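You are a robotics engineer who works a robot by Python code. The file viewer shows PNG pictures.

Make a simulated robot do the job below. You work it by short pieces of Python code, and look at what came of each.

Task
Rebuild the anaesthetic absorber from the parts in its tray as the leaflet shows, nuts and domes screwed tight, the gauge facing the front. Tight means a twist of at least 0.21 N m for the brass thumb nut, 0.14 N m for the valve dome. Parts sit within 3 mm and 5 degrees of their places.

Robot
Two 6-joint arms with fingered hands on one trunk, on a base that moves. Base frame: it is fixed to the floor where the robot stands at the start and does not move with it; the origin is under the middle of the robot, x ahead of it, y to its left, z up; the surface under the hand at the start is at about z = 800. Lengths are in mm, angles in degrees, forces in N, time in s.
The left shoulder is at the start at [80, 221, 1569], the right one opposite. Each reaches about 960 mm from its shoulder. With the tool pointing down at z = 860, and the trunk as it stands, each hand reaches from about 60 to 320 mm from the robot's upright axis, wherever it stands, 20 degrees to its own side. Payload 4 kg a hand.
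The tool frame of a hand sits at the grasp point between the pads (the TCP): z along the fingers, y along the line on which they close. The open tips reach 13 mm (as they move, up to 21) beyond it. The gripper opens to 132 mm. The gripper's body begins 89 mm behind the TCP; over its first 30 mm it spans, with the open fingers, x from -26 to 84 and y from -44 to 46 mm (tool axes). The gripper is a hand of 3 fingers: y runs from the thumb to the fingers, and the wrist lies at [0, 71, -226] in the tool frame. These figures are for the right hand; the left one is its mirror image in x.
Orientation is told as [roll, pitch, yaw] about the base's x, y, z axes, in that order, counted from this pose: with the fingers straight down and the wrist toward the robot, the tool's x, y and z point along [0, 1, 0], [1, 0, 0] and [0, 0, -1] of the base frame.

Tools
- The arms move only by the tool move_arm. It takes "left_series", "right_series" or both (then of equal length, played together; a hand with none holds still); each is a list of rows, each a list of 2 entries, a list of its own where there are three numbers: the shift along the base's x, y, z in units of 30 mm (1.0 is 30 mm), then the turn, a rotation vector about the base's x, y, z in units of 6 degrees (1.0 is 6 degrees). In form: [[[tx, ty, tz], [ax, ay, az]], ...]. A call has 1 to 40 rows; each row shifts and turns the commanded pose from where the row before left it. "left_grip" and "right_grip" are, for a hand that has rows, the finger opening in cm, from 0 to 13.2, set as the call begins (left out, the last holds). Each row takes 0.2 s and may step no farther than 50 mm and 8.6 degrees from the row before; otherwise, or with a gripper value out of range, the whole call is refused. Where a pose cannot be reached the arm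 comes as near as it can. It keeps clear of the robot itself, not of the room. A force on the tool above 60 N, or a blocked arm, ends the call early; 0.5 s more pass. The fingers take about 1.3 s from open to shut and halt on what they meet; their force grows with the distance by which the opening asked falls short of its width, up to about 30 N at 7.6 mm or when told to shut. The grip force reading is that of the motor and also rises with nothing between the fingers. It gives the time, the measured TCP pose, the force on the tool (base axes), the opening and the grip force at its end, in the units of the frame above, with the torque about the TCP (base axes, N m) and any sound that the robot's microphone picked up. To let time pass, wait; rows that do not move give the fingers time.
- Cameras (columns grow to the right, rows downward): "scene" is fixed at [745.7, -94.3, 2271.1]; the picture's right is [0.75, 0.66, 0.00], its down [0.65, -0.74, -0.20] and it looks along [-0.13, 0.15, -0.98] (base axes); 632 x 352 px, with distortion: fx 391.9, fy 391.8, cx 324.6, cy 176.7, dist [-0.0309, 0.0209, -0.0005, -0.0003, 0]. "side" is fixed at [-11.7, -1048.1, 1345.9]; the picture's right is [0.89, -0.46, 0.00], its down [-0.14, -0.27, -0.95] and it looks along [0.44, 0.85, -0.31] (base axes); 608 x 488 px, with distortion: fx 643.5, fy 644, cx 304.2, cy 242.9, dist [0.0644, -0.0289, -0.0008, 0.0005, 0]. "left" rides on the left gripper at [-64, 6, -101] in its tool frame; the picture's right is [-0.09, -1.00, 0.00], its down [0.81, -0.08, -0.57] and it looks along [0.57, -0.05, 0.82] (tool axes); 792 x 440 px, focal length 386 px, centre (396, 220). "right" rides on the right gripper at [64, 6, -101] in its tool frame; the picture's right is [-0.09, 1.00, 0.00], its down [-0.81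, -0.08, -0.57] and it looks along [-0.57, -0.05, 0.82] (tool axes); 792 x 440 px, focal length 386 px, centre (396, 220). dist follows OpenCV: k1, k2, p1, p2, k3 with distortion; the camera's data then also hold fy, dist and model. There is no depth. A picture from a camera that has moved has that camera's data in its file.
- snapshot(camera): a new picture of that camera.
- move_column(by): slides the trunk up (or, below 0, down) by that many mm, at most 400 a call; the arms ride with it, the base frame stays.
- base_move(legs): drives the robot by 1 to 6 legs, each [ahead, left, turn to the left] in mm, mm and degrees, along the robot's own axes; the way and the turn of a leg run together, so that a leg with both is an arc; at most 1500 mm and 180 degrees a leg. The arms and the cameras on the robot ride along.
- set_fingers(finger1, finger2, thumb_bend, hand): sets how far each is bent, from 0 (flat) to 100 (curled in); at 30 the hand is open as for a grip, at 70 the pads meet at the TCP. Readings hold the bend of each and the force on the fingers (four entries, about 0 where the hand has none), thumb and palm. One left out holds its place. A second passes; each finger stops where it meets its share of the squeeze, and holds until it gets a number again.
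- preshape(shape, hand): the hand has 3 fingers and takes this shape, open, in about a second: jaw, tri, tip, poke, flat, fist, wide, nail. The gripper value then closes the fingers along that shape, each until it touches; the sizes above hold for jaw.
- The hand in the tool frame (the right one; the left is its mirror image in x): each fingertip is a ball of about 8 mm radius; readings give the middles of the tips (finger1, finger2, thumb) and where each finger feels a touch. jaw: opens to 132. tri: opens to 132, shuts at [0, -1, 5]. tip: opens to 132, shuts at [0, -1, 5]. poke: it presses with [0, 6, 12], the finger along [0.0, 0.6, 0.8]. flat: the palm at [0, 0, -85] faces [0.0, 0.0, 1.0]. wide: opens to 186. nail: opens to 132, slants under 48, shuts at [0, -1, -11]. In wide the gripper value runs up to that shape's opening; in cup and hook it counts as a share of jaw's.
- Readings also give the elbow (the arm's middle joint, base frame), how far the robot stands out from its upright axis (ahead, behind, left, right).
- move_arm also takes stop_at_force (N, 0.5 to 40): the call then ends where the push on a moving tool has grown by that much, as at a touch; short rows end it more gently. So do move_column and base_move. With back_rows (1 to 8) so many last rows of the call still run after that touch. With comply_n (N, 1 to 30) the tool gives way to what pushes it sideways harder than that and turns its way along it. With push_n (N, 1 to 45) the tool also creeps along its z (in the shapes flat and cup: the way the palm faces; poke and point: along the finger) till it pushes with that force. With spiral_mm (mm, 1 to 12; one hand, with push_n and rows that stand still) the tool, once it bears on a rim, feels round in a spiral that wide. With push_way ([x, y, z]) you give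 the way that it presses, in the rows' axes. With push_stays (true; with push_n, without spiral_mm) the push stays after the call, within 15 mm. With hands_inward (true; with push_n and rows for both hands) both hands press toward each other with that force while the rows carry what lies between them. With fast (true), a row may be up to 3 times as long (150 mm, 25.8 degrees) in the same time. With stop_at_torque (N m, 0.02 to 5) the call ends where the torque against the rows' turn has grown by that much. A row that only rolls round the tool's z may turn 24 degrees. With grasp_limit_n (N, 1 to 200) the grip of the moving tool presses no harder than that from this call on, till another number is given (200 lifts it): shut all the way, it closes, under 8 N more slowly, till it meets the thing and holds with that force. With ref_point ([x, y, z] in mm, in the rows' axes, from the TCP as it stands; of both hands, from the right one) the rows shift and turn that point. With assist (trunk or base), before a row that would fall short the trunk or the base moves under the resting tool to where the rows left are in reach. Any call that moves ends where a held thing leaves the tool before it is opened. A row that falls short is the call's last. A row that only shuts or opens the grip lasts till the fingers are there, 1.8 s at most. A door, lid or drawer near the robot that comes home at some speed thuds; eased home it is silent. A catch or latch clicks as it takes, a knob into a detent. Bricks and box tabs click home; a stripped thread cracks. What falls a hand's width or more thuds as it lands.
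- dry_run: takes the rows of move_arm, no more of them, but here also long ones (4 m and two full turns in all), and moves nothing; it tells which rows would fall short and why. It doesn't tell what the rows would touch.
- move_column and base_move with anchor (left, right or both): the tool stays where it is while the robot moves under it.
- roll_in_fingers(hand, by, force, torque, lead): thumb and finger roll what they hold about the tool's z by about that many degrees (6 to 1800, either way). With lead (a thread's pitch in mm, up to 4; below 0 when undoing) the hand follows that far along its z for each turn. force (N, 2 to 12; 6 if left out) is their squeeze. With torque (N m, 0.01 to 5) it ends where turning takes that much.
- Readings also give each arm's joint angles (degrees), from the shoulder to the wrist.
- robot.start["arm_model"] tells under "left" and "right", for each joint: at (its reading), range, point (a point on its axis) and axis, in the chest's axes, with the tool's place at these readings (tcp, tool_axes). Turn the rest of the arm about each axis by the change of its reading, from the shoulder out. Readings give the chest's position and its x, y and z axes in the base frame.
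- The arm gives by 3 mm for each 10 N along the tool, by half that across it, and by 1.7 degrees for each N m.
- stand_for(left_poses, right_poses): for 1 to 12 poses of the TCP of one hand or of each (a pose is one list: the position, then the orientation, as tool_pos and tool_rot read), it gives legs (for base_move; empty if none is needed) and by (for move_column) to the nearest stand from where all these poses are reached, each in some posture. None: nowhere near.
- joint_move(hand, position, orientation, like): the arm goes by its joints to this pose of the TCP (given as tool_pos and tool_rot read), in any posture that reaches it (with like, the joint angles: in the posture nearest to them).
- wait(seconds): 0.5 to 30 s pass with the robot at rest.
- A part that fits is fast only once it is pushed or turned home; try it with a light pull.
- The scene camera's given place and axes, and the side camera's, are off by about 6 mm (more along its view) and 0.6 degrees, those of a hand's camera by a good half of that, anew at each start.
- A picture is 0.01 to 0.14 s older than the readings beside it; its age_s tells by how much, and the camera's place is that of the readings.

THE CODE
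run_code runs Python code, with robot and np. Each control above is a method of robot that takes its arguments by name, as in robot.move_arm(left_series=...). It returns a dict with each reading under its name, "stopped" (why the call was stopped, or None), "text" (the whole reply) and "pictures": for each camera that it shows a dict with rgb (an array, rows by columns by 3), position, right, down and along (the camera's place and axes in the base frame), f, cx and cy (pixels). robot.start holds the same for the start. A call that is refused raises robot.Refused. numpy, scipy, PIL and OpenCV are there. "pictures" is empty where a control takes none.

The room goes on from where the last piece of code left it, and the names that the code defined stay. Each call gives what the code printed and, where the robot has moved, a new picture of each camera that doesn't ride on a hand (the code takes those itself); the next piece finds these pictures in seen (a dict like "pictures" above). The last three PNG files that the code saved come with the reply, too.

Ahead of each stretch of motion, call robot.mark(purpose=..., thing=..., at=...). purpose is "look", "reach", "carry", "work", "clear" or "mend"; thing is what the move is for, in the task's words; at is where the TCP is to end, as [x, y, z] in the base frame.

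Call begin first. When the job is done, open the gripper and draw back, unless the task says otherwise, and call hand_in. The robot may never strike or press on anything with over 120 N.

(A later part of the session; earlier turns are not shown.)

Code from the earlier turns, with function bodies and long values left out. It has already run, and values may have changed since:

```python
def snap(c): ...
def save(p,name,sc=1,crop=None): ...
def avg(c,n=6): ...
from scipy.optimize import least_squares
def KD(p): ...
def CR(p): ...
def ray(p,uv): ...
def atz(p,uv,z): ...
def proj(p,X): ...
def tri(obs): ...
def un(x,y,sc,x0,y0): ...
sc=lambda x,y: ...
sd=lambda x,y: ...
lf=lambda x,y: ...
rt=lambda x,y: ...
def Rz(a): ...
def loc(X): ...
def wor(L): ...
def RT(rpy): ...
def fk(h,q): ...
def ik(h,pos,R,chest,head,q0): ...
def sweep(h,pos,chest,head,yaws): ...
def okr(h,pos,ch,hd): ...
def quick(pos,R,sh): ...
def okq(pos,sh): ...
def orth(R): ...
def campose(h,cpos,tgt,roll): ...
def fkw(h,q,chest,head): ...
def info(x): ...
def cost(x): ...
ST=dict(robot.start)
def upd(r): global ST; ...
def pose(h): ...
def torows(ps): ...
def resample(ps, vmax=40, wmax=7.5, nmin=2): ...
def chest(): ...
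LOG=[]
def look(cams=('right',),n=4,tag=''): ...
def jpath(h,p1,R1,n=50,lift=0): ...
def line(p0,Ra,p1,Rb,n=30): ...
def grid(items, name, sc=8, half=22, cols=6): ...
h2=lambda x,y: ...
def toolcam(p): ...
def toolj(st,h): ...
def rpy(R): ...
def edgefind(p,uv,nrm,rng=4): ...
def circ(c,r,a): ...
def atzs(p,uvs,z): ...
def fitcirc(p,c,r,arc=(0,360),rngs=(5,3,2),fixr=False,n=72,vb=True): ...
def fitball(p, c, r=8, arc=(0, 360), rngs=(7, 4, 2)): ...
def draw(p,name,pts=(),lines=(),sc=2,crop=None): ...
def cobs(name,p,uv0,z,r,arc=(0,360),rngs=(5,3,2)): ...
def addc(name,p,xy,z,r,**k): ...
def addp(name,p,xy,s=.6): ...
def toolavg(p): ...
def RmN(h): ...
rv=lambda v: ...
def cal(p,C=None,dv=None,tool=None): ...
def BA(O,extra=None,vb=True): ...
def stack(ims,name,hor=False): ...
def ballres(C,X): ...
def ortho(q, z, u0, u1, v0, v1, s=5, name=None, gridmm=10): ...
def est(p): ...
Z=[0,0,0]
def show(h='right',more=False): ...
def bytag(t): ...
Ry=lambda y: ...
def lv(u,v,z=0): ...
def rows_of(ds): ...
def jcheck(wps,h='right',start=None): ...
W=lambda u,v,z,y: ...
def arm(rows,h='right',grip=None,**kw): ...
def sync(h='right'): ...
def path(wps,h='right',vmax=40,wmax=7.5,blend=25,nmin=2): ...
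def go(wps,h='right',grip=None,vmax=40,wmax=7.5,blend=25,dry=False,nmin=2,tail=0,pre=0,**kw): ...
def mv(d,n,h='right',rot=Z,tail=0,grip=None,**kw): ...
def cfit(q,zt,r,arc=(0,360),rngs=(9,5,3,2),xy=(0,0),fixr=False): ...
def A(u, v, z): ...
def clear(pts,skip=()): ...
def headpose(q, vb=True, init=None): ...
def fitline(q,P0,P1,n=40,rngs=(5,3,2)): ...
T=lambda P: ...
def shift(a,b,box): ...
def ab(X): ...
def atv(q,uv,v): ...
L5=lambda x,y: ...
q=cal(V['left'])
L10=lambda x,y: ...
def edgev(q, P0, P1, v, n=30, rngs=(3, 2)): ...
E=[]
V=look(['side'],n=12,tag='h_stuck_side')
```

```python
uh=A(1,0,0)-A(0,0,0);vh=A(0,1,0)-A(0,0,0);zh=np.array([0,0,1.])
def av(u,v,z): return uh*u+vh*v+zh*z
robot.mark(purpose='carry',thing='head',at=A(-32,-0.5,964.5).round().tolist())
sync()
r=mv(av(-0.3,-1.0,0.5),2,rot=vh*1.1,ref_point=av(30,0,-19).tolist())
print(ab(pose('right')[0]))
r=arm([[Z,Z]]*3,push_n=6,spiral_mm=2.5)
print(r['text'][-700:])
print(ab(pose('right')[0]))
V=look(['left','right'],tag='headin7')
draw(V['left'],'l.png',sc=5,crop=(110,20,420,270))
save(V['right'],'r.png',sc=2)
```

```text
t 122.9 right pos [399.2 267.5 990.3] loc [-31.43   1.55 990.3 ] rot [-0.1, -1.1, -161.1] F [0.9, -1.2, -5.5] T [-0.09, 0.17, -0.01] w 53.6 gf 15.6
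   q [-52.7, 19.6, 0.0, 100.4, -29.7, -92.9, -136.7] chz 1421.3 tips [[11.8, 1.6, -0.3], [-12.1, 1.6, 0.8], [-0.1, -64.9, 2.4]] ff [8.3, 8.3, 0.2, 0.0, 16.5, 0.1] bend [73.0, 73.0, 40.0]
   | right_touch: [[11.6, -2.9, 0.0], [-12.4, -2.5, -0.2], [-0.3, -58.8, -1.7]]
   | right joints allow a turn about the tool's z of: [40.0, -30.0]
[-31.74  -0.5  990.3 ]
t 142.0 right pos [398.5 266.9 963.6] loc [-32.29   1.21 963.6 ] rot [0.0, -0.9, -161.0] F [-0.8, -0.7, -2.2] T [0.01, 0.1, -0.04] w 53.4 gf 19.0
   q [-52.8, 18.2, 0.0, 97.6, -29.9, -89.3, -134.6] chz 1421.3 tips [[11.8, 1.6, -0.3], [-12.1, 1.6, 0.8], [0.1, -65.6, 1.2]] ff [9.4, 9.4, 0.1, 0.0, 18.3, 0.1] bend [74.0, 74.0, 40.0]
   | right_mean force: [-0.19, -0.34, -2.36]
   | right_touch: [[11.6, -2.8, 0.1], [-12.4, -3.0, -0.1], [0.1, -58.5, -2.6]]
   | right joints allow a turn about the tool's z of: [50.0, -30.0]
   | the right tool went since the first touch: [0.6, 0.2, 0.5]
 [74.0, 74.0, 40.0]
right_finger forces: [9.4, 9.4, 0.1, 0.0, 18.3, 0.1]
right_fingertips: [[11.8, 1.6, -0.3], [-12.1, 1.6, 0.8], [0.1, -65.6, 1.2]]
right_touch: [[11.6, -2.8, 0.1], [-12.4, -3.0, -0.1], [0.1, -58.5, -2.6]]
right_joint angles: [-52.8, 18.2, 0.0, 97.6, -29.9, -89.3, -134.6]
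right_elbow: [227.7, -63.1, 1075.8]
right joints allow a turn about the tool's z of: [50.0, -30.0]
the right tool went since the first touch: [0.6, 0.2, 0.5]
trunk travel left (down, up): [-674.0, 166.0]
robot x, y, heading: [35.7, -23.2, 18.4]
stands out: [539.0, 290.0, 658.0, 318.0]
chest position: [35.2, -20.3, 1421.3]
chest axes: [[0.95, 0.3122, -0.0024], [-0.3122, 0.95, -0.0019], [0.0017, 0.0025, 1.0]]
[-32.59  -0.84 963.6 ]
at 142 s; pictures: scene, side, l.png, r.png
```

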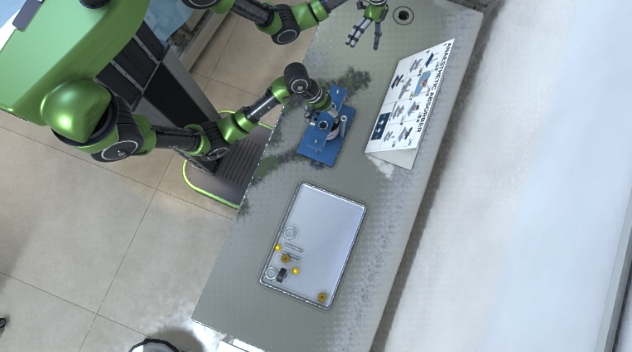

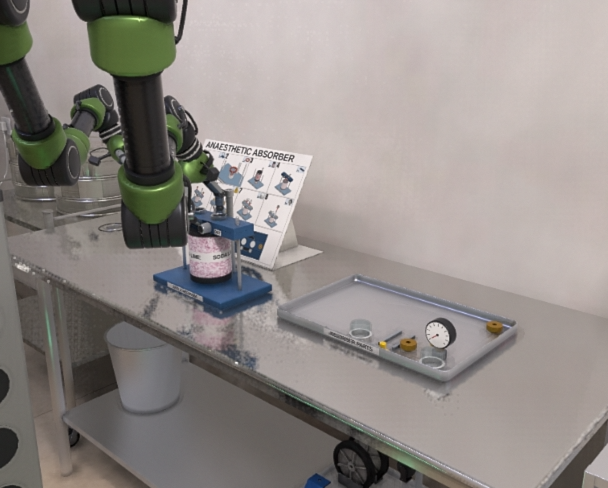

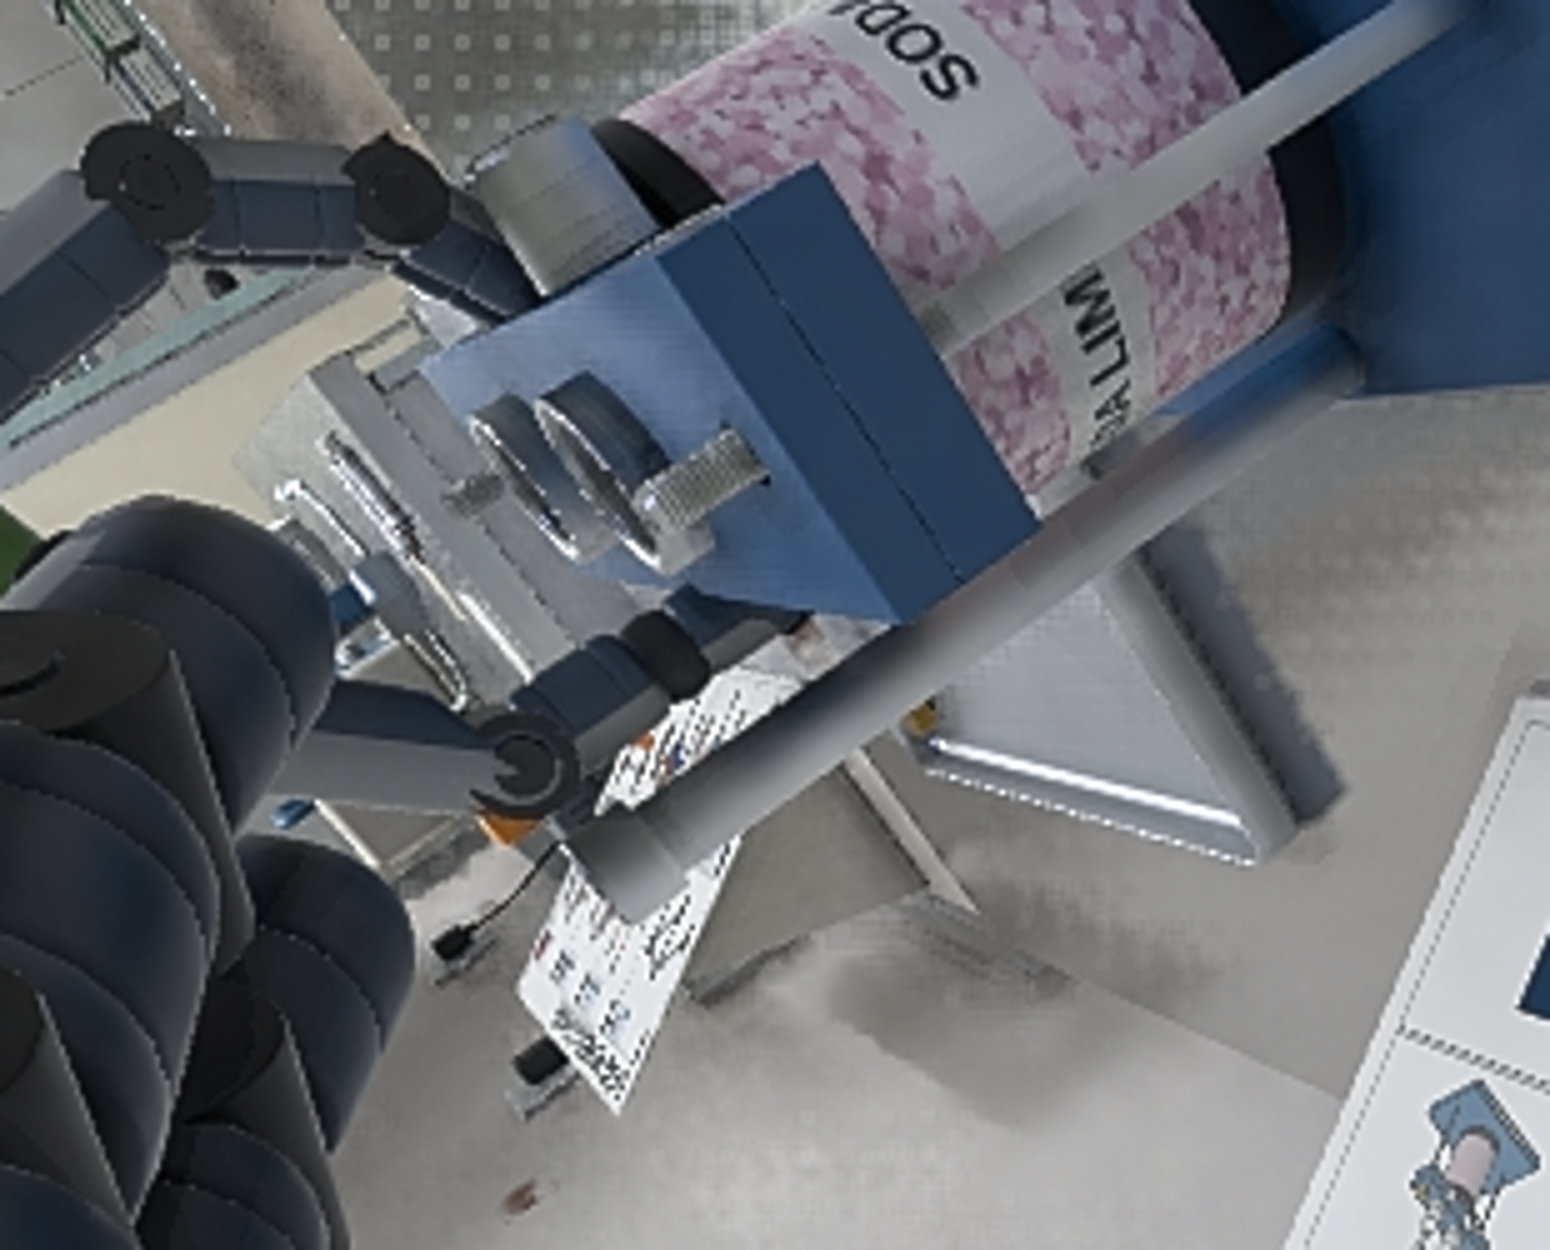

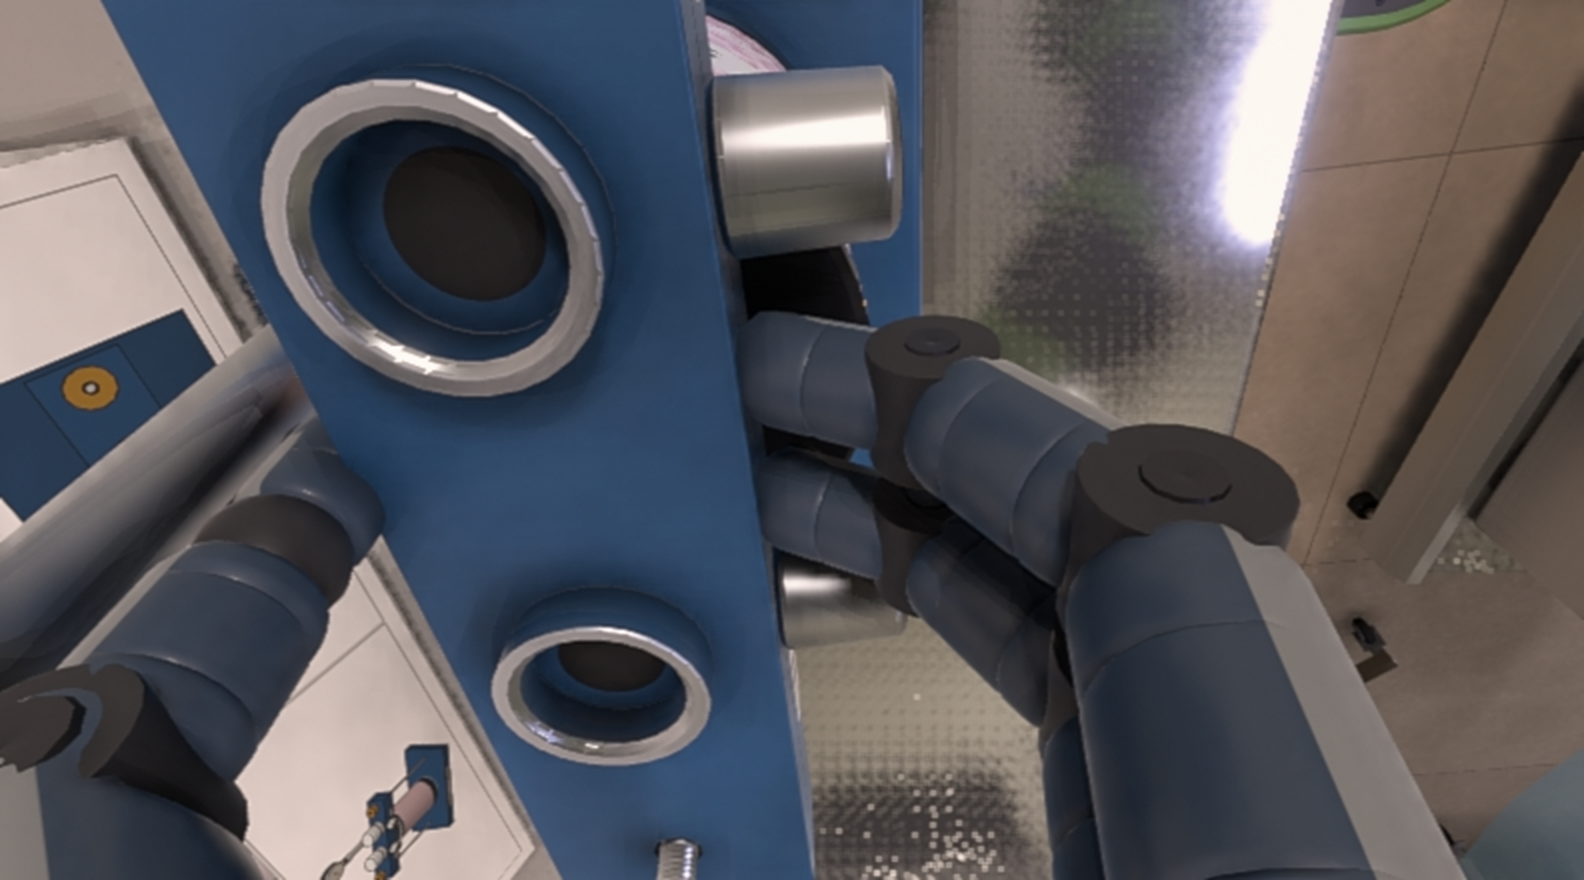

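```python
robot.mark(purpose='clear',thing='head',at=A(-36,-1,1015).round().tolist())
r=upd(robot.set_fingers(finger1=62,finger2=62,thumb_bend=35,hand='right'));show()
V=look(['left','right'],tag='headrel')
draw(V['left'],'l.png',sc=5,crop=(110,20,420,270))
save(V['right'],'r.png',sc=2)
for t in ('nailclosed','ringheld3'):
    l=bytag(t);print(t,l['right']['tips'],l['right']['st']['right_grasp_width'] if 'right_grasp_width' in l['right']['st'] else '')
print([k for k in ST if k.startswith('right')])
```

```text
t 143.4 right pos [400.4 267.3 962.1] loc [-30.36   0.98 962.1 ] rot [0.0, -0.8, -161.0] F [2.5, 0.6, 0.9] T [0.0, 0.05, 0.03] w 72.4 gf 1.1
   q [-52.8, 18.1, 0.0, 97.5, -30.0, -89.0, -134.5] chz 1421.3 tips [[11.8, 21.9, 5.8], [-11.5, 20.9, 5.8], [0.0, -64.9, 3.2]] ff [0.0, 0.0, 0.0, 0.0, 2.5, 0.0] bend [62.0, 62.0, 36.0]
   | right_mean force: [0.36, 0.25, -0.62]
   | right_touch: [-, -, [-0.3, -57.1, -5.0]]
nailclosed [[ 12.6  31.3 -10.4]
 [-12.   30.3  -9.7]
 [  0.7 -30.3 -13. ]] 
ringheld3 [[ 11.5  30.4 -11.5]
 [-12.   30.3  -9.7]
 [ -0.5 -30.2 -12.2]] 
['right_tool_pos', 'right_tool_rot', 'right_wrist_force', 'right_wrist_torque', 'right_grip_width', 'right_grasp_force', 'right_shape', 'right_bend', 'right_finger forces', 'right_fingertips', 'right_joint angles', 'right_elbow', "right joints allow a turn about the tool's z of", 'right_mean force', 'right_touch']
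at 143 s; pictures: scene, side, l.png, r.png
```

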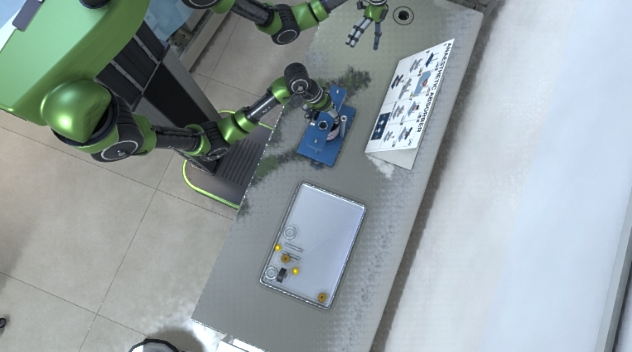

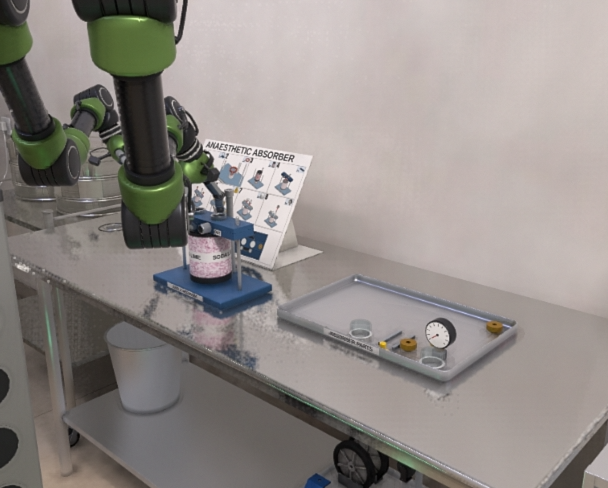

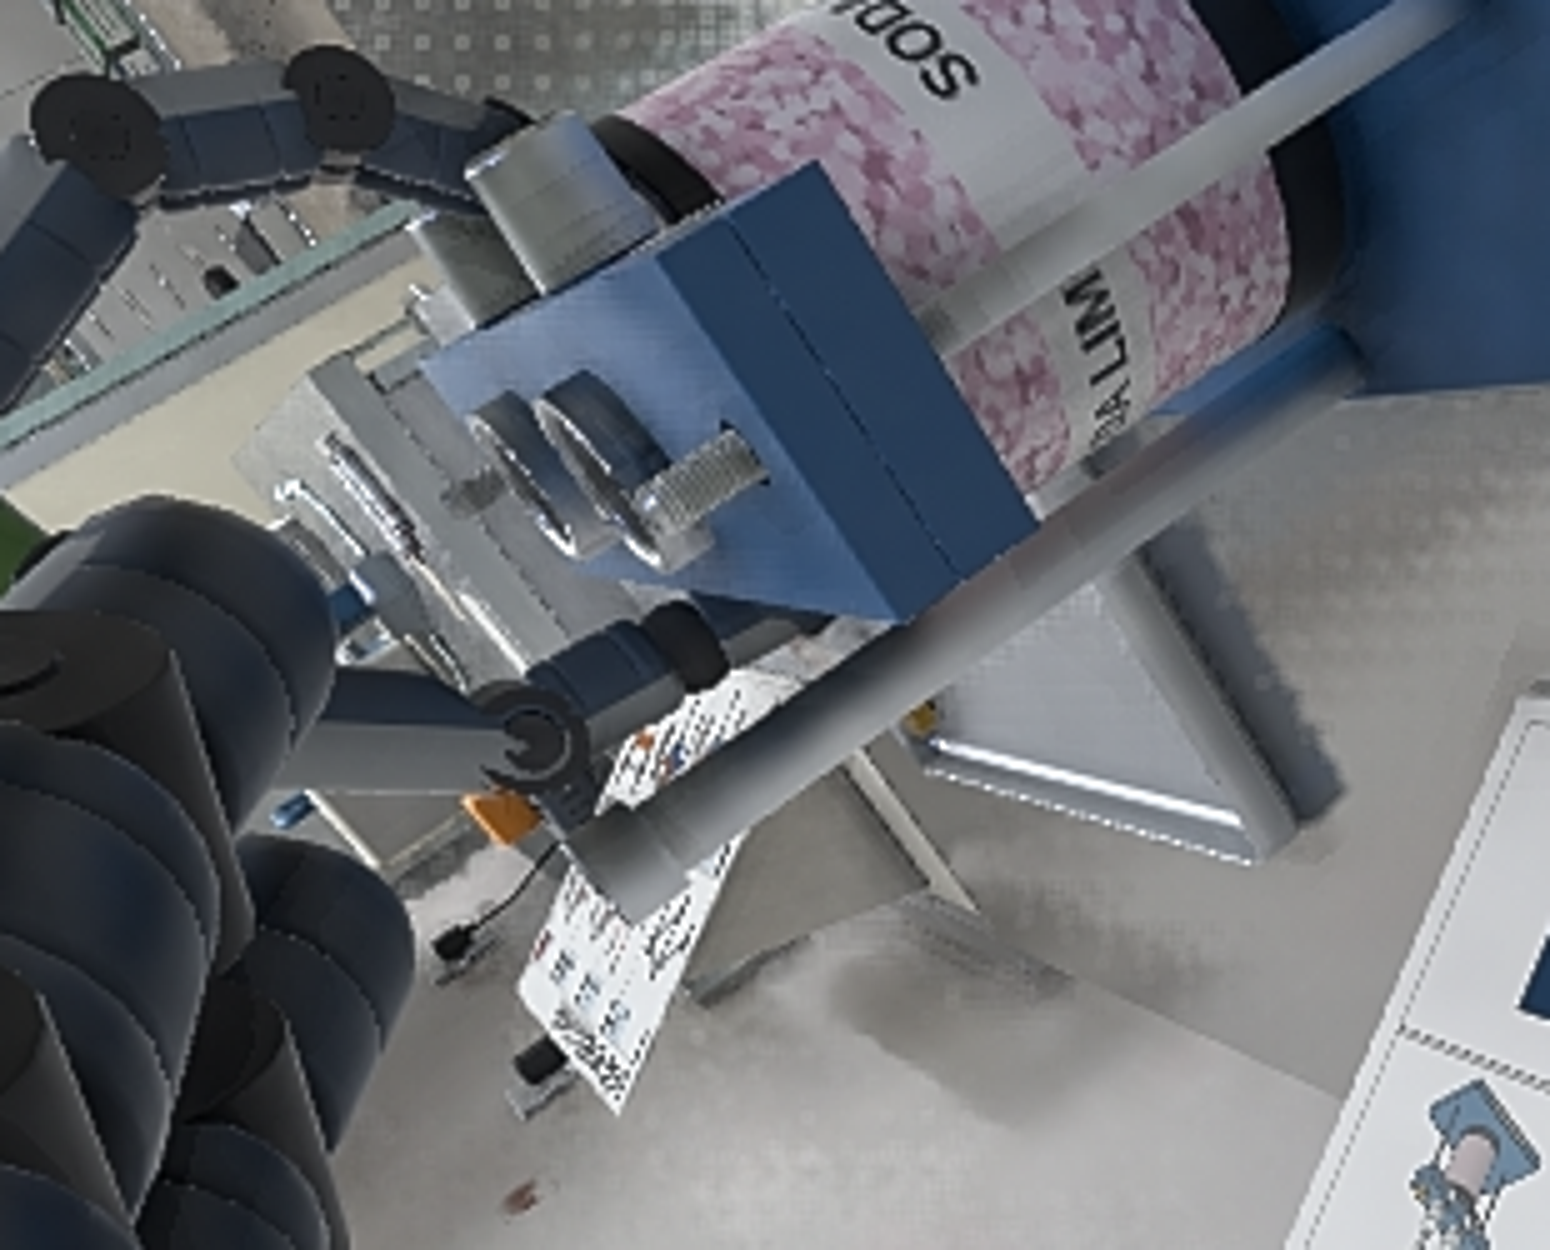

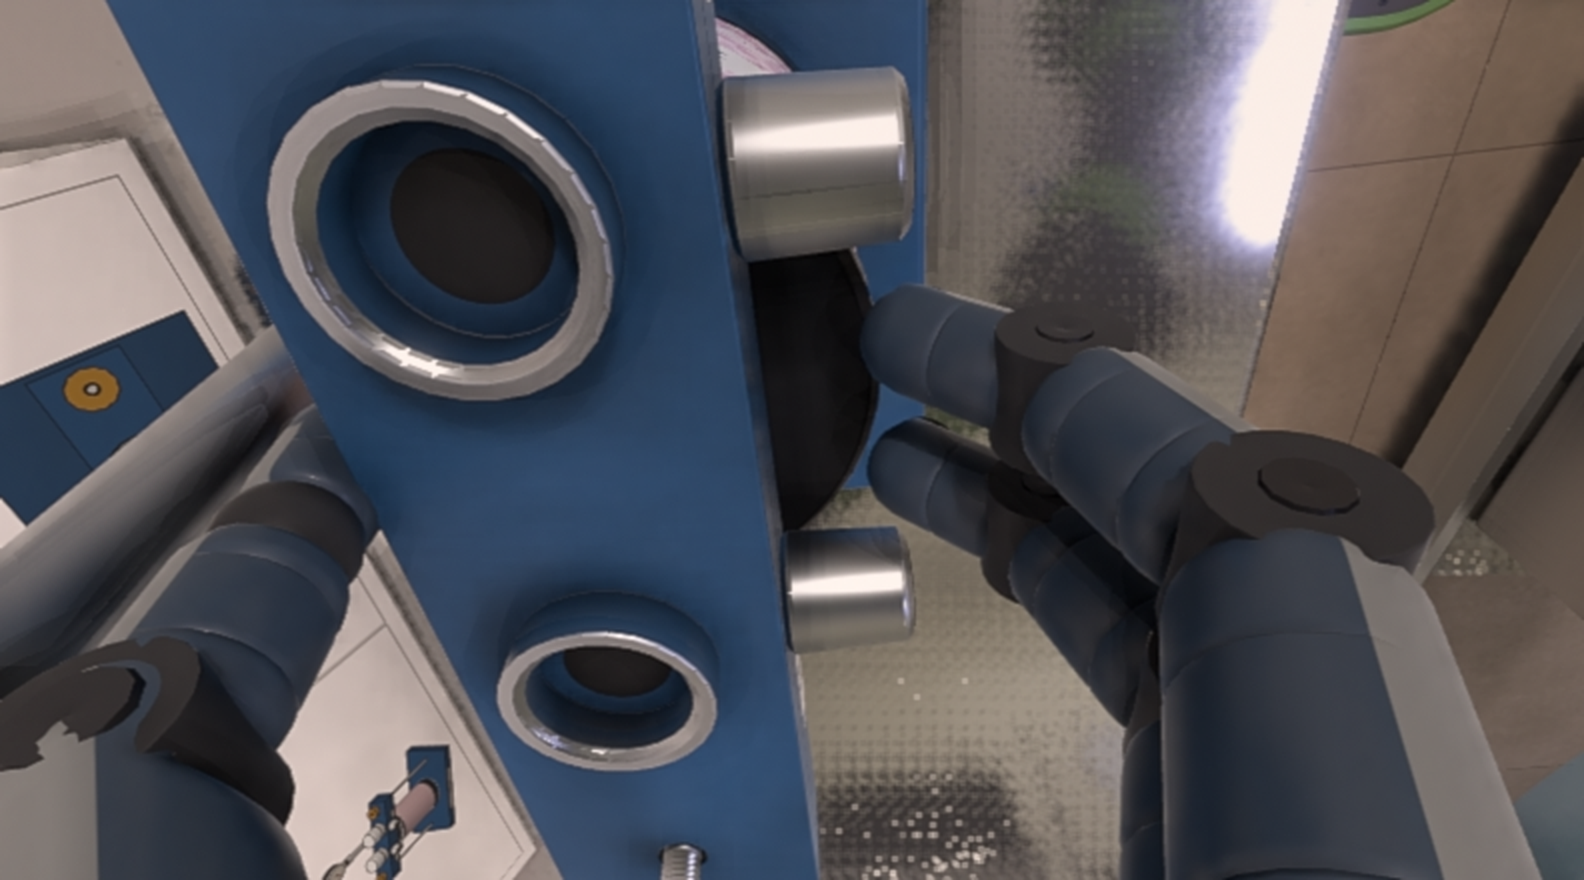

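```python
print([(i,l['tag'],[k for k in l if k!='tag']) for i,l in enumerate(LOG)][:42])
for i,l in enumerate(LOG):
    if 'right' in l:
        q=cal(l['right']);uv=proj(q,W(50,-510.6,819,0)[0] if isinstance(W(50,-510.6,819,0),(tuple,list)) else W(50,-510.6,819,0))[0]
        X=wor(np.array([50,-510.6,819.]));d=(X-q['position'])@q['along']
        if 0<uv[0]<792 and 0<uv[1]<440 and d>0: print(i,l['tag'],uv.round(),round(d),loc(q['position']).round())
```

```text
[(0, 'fixed1', ['left', 'scene', 'side']), (1, 'fixed1', ['scene', 'side']), (2, 'afterbase', ['left', 'right', 'scene', 'side']), (3, 'overring', ['right', 'scene', 'side']), (4, 'overring2', ['right', 'left', 'scene', 'side']), (5, 'ringnear', ['right']), (6, 'ringdown', ['right']), (7, 'ringheld', ['right']), (8, 'nailopen', ['right']), (9, 'nail2', ['right', 'side']), (10, 'nail48', ['right', 'side']), (11, 'naildown', ['right']), (12, 'naildown2', ['right']), (13, 'jaw2', ['right']), (14, 'jaw2down', ['right']), (15, 'jaw2closed', ['right']), (16, 'ringheld', ['right', 'side']), (17, 'jaw3closed', ['right']), (18, 'ringheld2', ['right', 'side']), (19, 'flat', ['right', 'side']), (20, 'flat', ['right', 'side']), (21, 'back', ['right', 'side', 'scene']), (22, 'naildown3', ['right']), (23, 'naildown4', ['right']), (24, 'nailclosed', ['right']), (25, 'ringheld3', ['right', 'side']), (26, 'ringover', ['right', 'left', 'side']), (27, 'ringover2', ['right']), (28, 'ringset', ['right']), (29, 'ringset', ['right']), (30, 'ringdone', ['right', 'left', 'side']), (31, 'overcan', ['right', 'side', 'scene']), (32, 'canpre', ['right']), (33, 'cangrip', ['right']), (34, 'canheld', ['right', 'side']), (35, 'canover', ['right', 'left', 'side']), (36, 'canset', ['right', 'left']), (37, 'candone', ['right', 'left', 'side']),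 (38, 'overhead', ['right', 'side']), (39, 'headgrip', ['right']), (40, 'headheld', ['right', 'side']), (41, 'headover', ['right', 'left', 'side', 'scene'])]
2 afterbase [272. 198.] 307 [ 163. -360. 1081.]
4 overring2 [716.   7.] 148 [ 118. -613.  987.]
8 nailopen [789.  64.] 121 [ 122. -615.  946.]
9 nail2 [741.  88.] 112 [ 102. -601.  932.]
19 flat [785.  68.] 123 [ 122. -616.  947.]
20 flat [785.  68.] 123 [ 122. -616.  947.]
21 back [785.  68.] 123 [ 122. -616.  947.]
at 143 s; pictures: none, as the robot has not moved
```

```python
q=cal(LOG[2]['right'])
ortho(q,809,-20,260,-620,-380,5,'a.png',gridmm=20)
draw(LOG[2]['right'],'b.png',sc=5,crop=(160,110,420,300))
V=look(['side'],n=12,tag='trayside')
draw(V['side'],'c.png',sc=8,crop=(330,300,520,390))
```

```text
at 143 s; pictures: a.png, b.png, c.png
```

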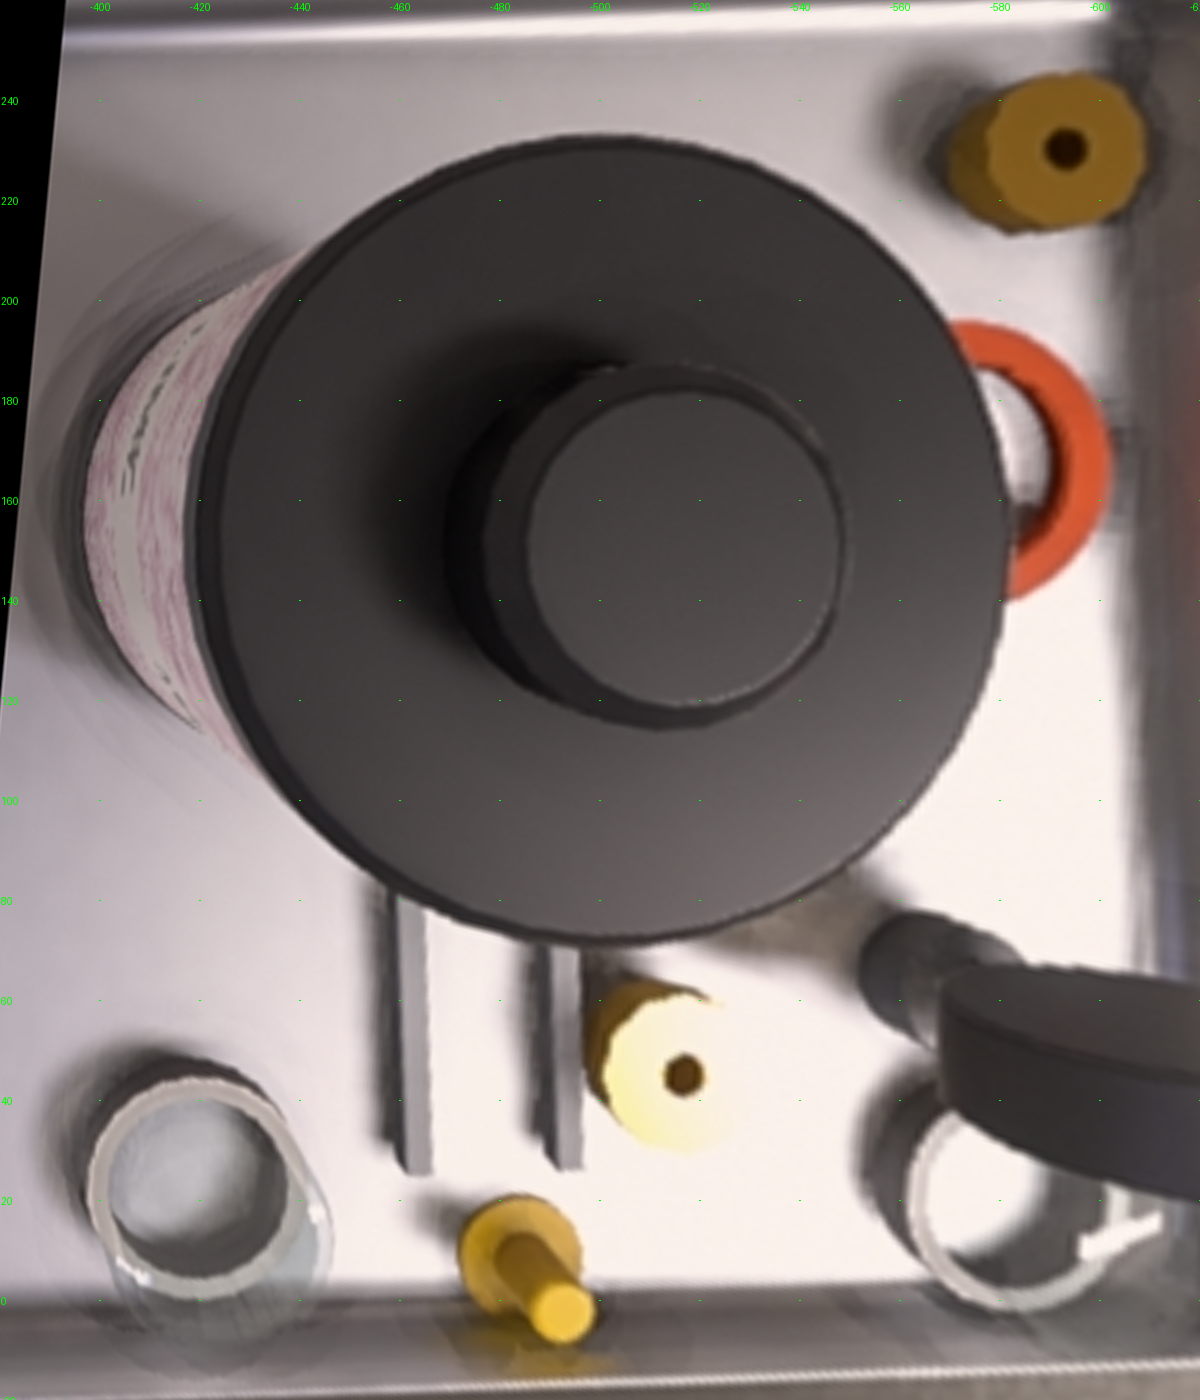

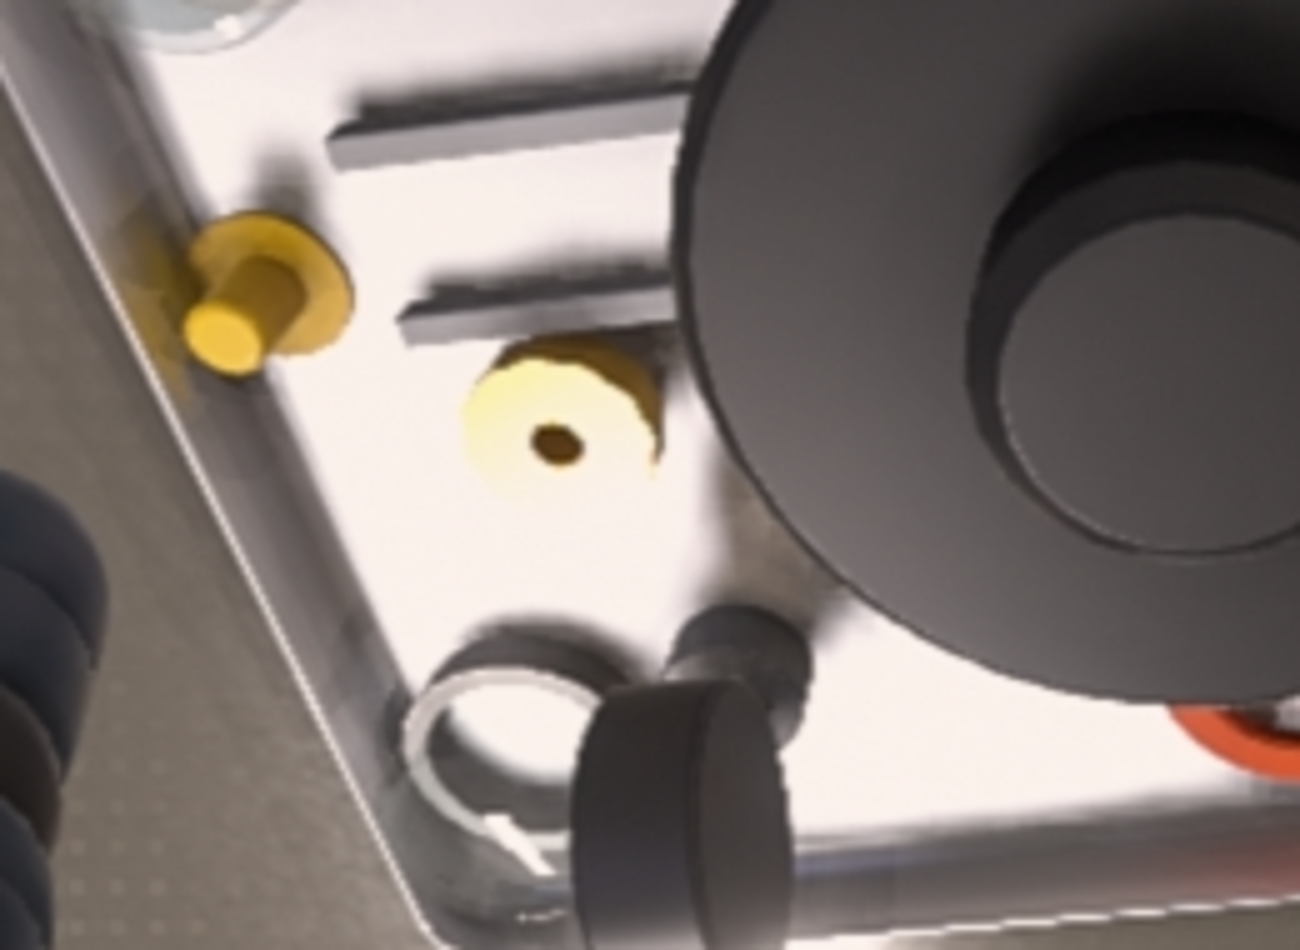

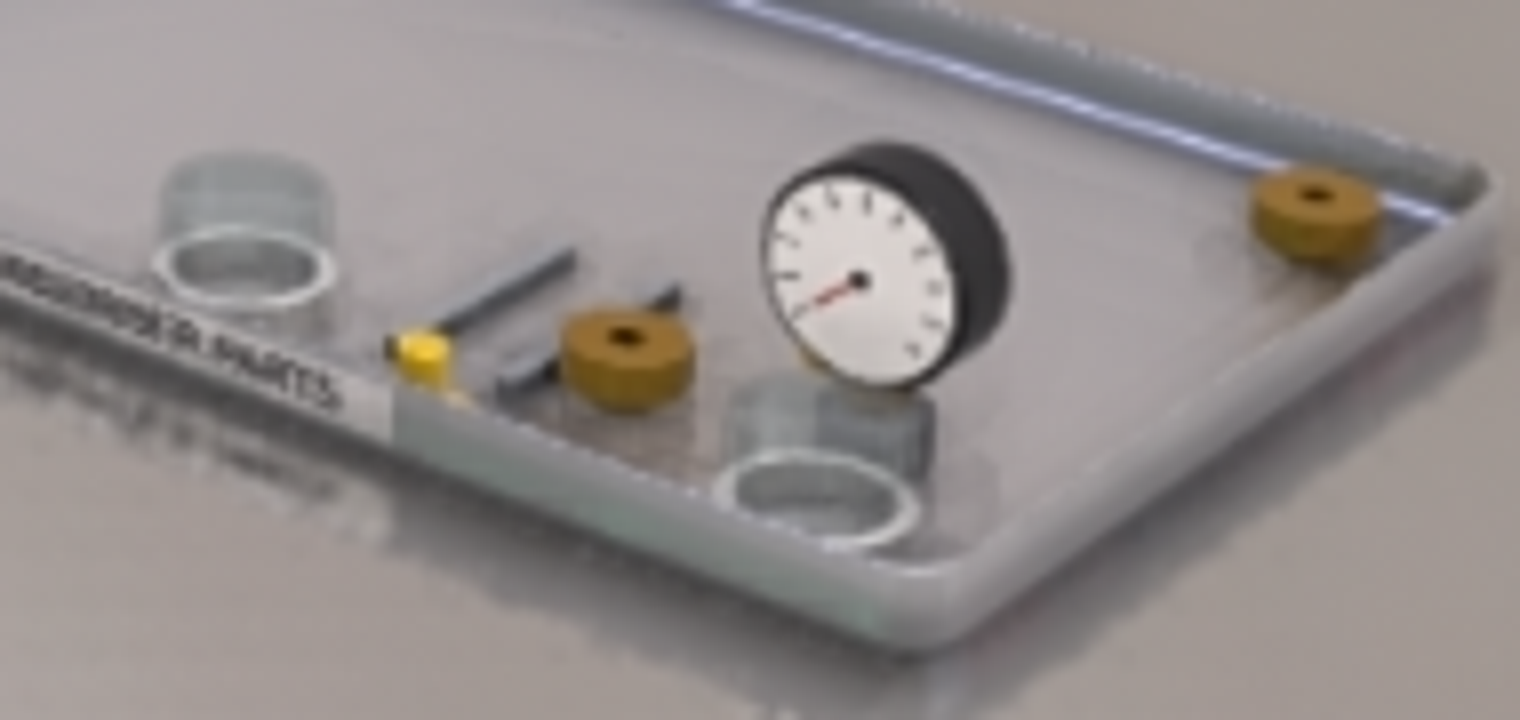

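```python
p,R=pose('right')
wps=[(p+av(1.5,0,14),R),(p+av(-2,0,50),R),W(-10,-120,1015,186),W(45,-440,940,163),W(50,-510.6,905,162)]
jcheck(wps)
for y in (165,168,170,172): jcheck([W(50,-510.6,822,y)],start=W(50,-510.6,905,162))
for y in (120,135,150,165,170): jcheck([W(228,-584,822,y)],start=W(228,-584,905,160))
print(robot.start['arm_model']['right'])
```

```text
[-29.   1. 976.] [   0.   -1. -161.] q [ -52.   19.    0.   98.  -29.  -90. -136.] err 0.0 maxj6 90 elbow [-295. -252. 1080.] wrist [ -96.    0. 1203.]
[ -32.    1. 1012.] [   0.   -1. -161.] q [ -52.   21.    0.  102.  -30.  -95. -139.] err 0.0 maxj6 95 elbow [-289. -243. 1086.] wrist [-100.    0. 1239.]
[ -10. -120. 1015.] [   0.    0. -174.] q [ -41.   13.    0.  114.  -31.  -99. -140.] err 0.0 maxj6 99 elbow [-303. -298. 1065.] wrist [ -79. -105. 1241.]
[  45. -440.  940.] [  0.   0. 163.] q [   3.    3.    0.  113.  -20.  -81. -151.] err 0.0 maxj6 97 elbow [-336. -380. 1050.] wrist [ -13. -399. 1166.]
[  50. -511.  905.] [  0.   0. 162.] q [  13.    4.    0.  106.  -15.  -73. -157.] err 0.0 maxj6 80 elbow [-332. -392. 1050.] wrist [  -7. -469. 1131.]
[  50. -511.  822.] [  0.   0. 165.] q [  13.    2.    0.   94.  -15.  -59. -157.] err 0.0 maxj6 70 elbow [-343. -389. 1049.] wrist [  -9. -472. 1048.]
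[  50. -511.  822.] [  0.   0. 168.] q [  14.    2.    0.   94.  -12.  -58. -161.] err 0.0 maxj6 70 elbow [-344. -390. 1048.] wrist [ -11. -475. 1048.]
[  50. -511.  822.] [  0.   0. 170.] q [  14.    2.    0.   94.  -11.  -57. -164.] err 0.0 maxj6 70 elbow [-345. -390. 1048.] wrist [ -12. -477. 1048.]
[  50. -511.  822.] [  0.   0. 172.] q [  15.    2.    0.   94.   -9.  -57. -166.] err 0.0 maxj6 70 elbow [-346. -390. 1048.] wrist [ -13. -479. 1048.]
[ 228. -584.  822.] [  0.   0. 120.] q [ 13.  52.   0.  14. -45. -56. -92.] err 5.1 maxj6 59 elbow [ -83. -448. 1222.] wrist [ 207. -514. 1049.]
[ 228. -584.  822.] [  0.   0. 135.] q [  13.   45.    0.   28.  -39.  -52. -111.] err 0.0 maxj6 58 elbow [-110. -446. 1185.] wrist [ 196. -521. 1048.]
[ 228. -584.  822.] [  0.   0. 150.] q [  15.   40.    0.   37.  -29.  -46. -132.] err 0.0 maxj6 57 elbow [-133. -447. 1160.] wrist [ 181. -531. 1048.]
[ 228. -584.  822.] [  0.   0. 165.] q [  16.   38.    0.   42.  -16.  -42. -155.] err 0.0 maxj6 56 elbow [-146. -451. 1148.] wrist [ 169. -545. 1048.]
[ 228. -584.  822.] [  0.   0. 170.] q [  17.   37.    0.   42.  -11.  -41. -163.] err 0.0 maxj6 56 elbow [-149. -453. 1146.] wrist [ 166. -550. 1048.]
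{'at': [3.98, 45.17, 0.0, 31.19, -2.83, -116.12, -4.31], 'range': [[-107.0, 107.0], [-66.0, 124.0], [0.0, 0.0], [14, 147.0], [-164.0, 164.0], [-115.0, 115.0], [-172.0, 172.0]], 'point': [[73.5, -220.9, 104.0], [73.9, -220.9, 0.4], [153.8, -226.4, -78.6], [366.8, -241.2, -235.9], [464.2, -248.0, -298.2], [689.9, -263.7, -352.1], [645.2, -263.7, -406.0]], 'axis': [[0.0039, 0.0, -1.0], [-0.0695, -0.9976, -0.0003], [0.0, 0.0, 0.0], [-0.0695, -0.9976, -0.0003], [0.9704, -0.0675, -0.232], [-0.058, -0.9972, 0.0478], [-0.6379, 0.0002, -0.7701]], 'slides': [False, False, False, False, False, False, False], 'tcp': [620.6, -263.7, -578.2], 'tool_axes': [[0.0, 1.0, 0.0002], [1.0, 0.0, 0.0064], [0.0064, 0.0002, -1.0]]}
at 143 s; pictures: none, as the robot has not moved
```

```python
sync()
robot.mark(purpose='reach',thing='brass thumb nut',at=wor([50,-510.6,822]).round().tolist())
r=go(wps,vmax=42)
r=upd(robot.preshape(shape='tip',hand='right'));show()
V=look(['right'],tag='overnut1')
save(V['right'],'r.png',sc=2)
```

```text
t 147.2 right pos [ 637.9 -193.1  905.6] loc [  48.78 -510.98  905.6 ] rot [-0.2, -0.1, 162.0] F [0.6, 0.2, 0.7] T [-0.01, -0.02, 0.01] w 74.1 gf 0.1
   q [13.2, 3.1, 0.0, 107.2, -14.9, -73.2, -157.4] chz 1421.6 tips [[11.8, 21.9, 5.8], [-11.5, 20.9, 5.8], [0.2, -66.9, 4.2]] ff [0.0, 0.0, 0.1, 0.0, 0.0, 0.1] bend [62.0, 62.0, 35.0]
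   | right joints allow a turn about the tool's z of: [80.0, -10.0]
t 148.1 right pos [ 637.8 -192.8  905.4] loc [  48.78 -510.67  905.4 ] rot [-0.2, -0.1, 162.1] F [0.6, -0.3, 0.6] T [-0.02, 0.02, 0.03] w 131.6 gf 0.1
   q [13.2, 3.1, 0.0, 107.2, -14.9, -73.2, -157.4] chz 1421.6 tips [[12.0, 72.5, 6.6], [-12.9, 72.5, 6.9], [0.0, -74.4, 4.1]] ff [0.0, 0.1, 0.1, 0.0, 0.1, 0.0] bend [31.0, 31.0, 30.0]
at 148 s; pictures: scene, side, r.png
```

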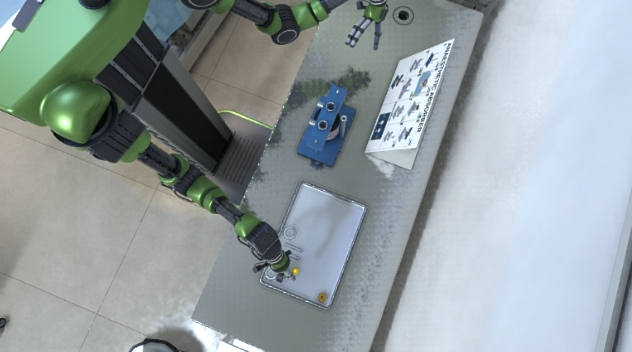

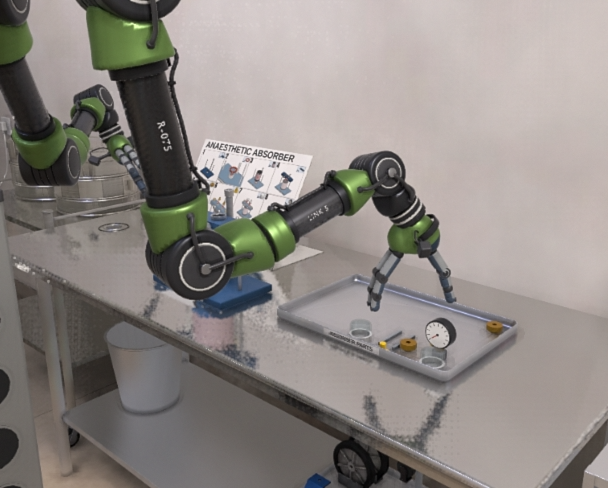

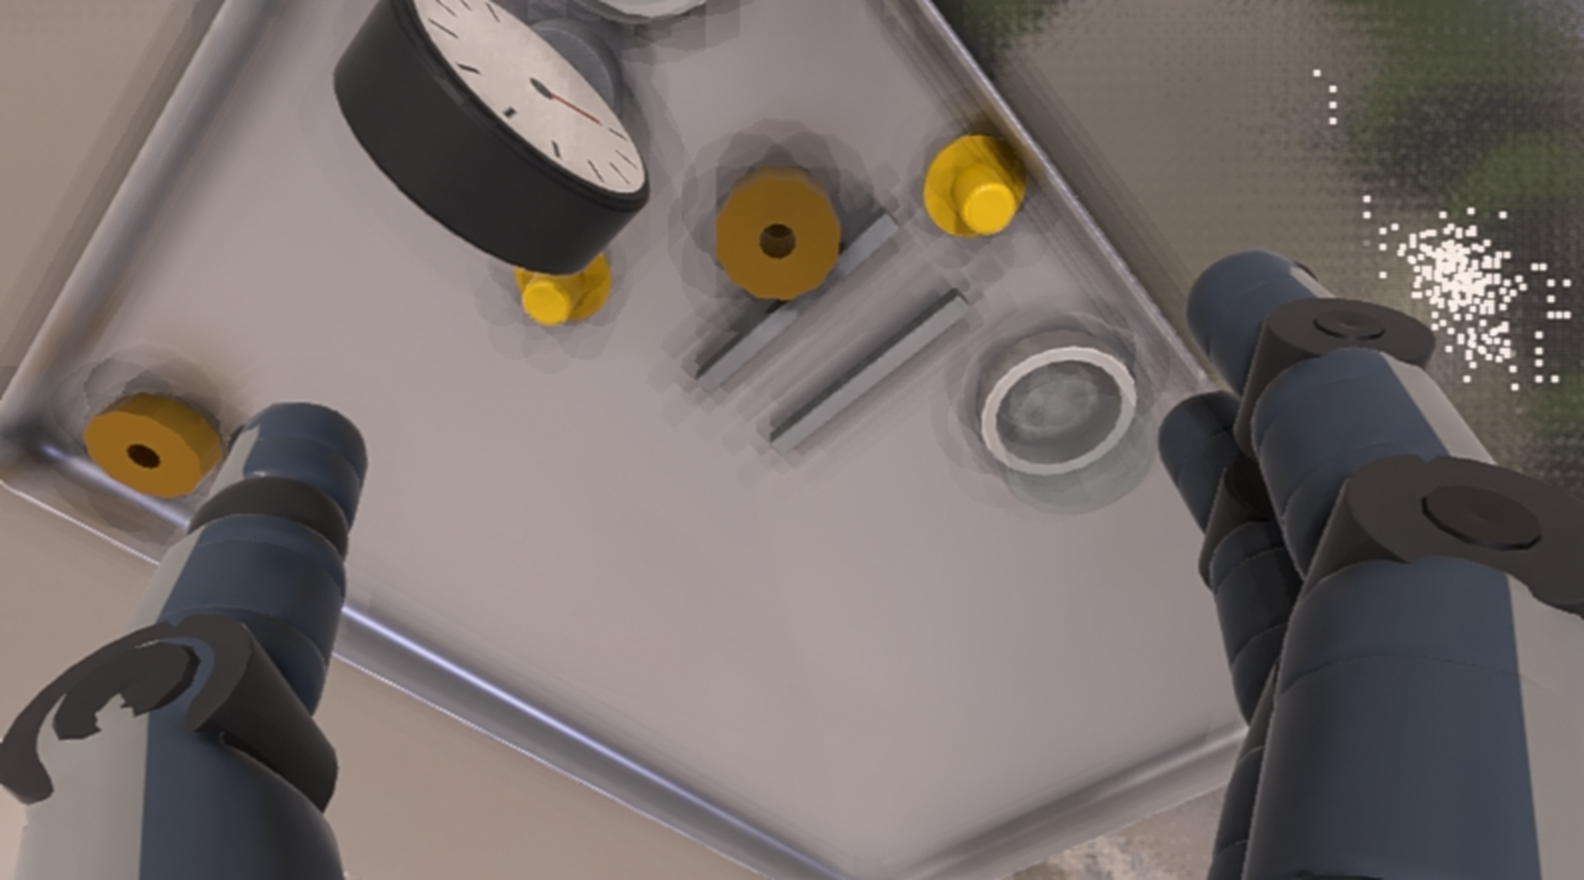

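```python
qa=cal(LOG[2]['right']);qb=cal(V['right']);qs=cal(bytag('trayside')['side'])
draw(V['right'],'a.png',sc=7,crop=(330,55,530,240))
b5=lambda x,y:np.array([x/5-.5+160,y/5-.5+110])
s8=lambda x,y:np.array([x/8-.5+330,y/8-.5+300])
def T(obs):
    os_=[ray(q,uv) for q,uv in obs];M=np.zeros((3,3));b=np.zeros(3)
    for o,d in os_:
        d=d/np.linalg.norm(d);P=np.eye(3)-np.outer(d,d);M+=P;b+=P@o
    X=np.linalg.solve(M,b);return loc(X).round(1),[np.linalg.norm(proj(q,X)[0]-uv).round(1) for q,uv in obs]
print('nut1 hole',T([(qa,b5(556,443)),(qb,h2(777.5,241))]),T([(qa,b5(556,443)),(qb,h2(777.5,241)),(qs,s8(626,337))]))
print('disc1 top',T([(qa,b5(223,338)),(qb,h2(987,208))]))
print('rail near-left top',T([(qa,b5(405,319)),(qb,h2(899,228))]),T([(qa,b5(409,345)),(qb,h2(890,214))]))
```

```text
nut1 hole (array([  50. , -509.7,  820.8]), [np.float64(0.2), np.float64(0.4)]) (array([  49.8, -509.9,  819.5]), [np.float64(0.7), np.float64(1.6), np.float64(0.3)])
disc1 top (array([   7.8, -484.8,  825.1]), [np.float64(0.9), np.float64(1.4)])
rail near-left top (array([  28.1, -490.2,  811.6]), [np.float64(0.7), np.float64(1.1)]) (array([  27.6, -494.6,  812. ]), [np.float64(0.6), np.float64(0.9)])
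at 148 s; pictures: a.png
```

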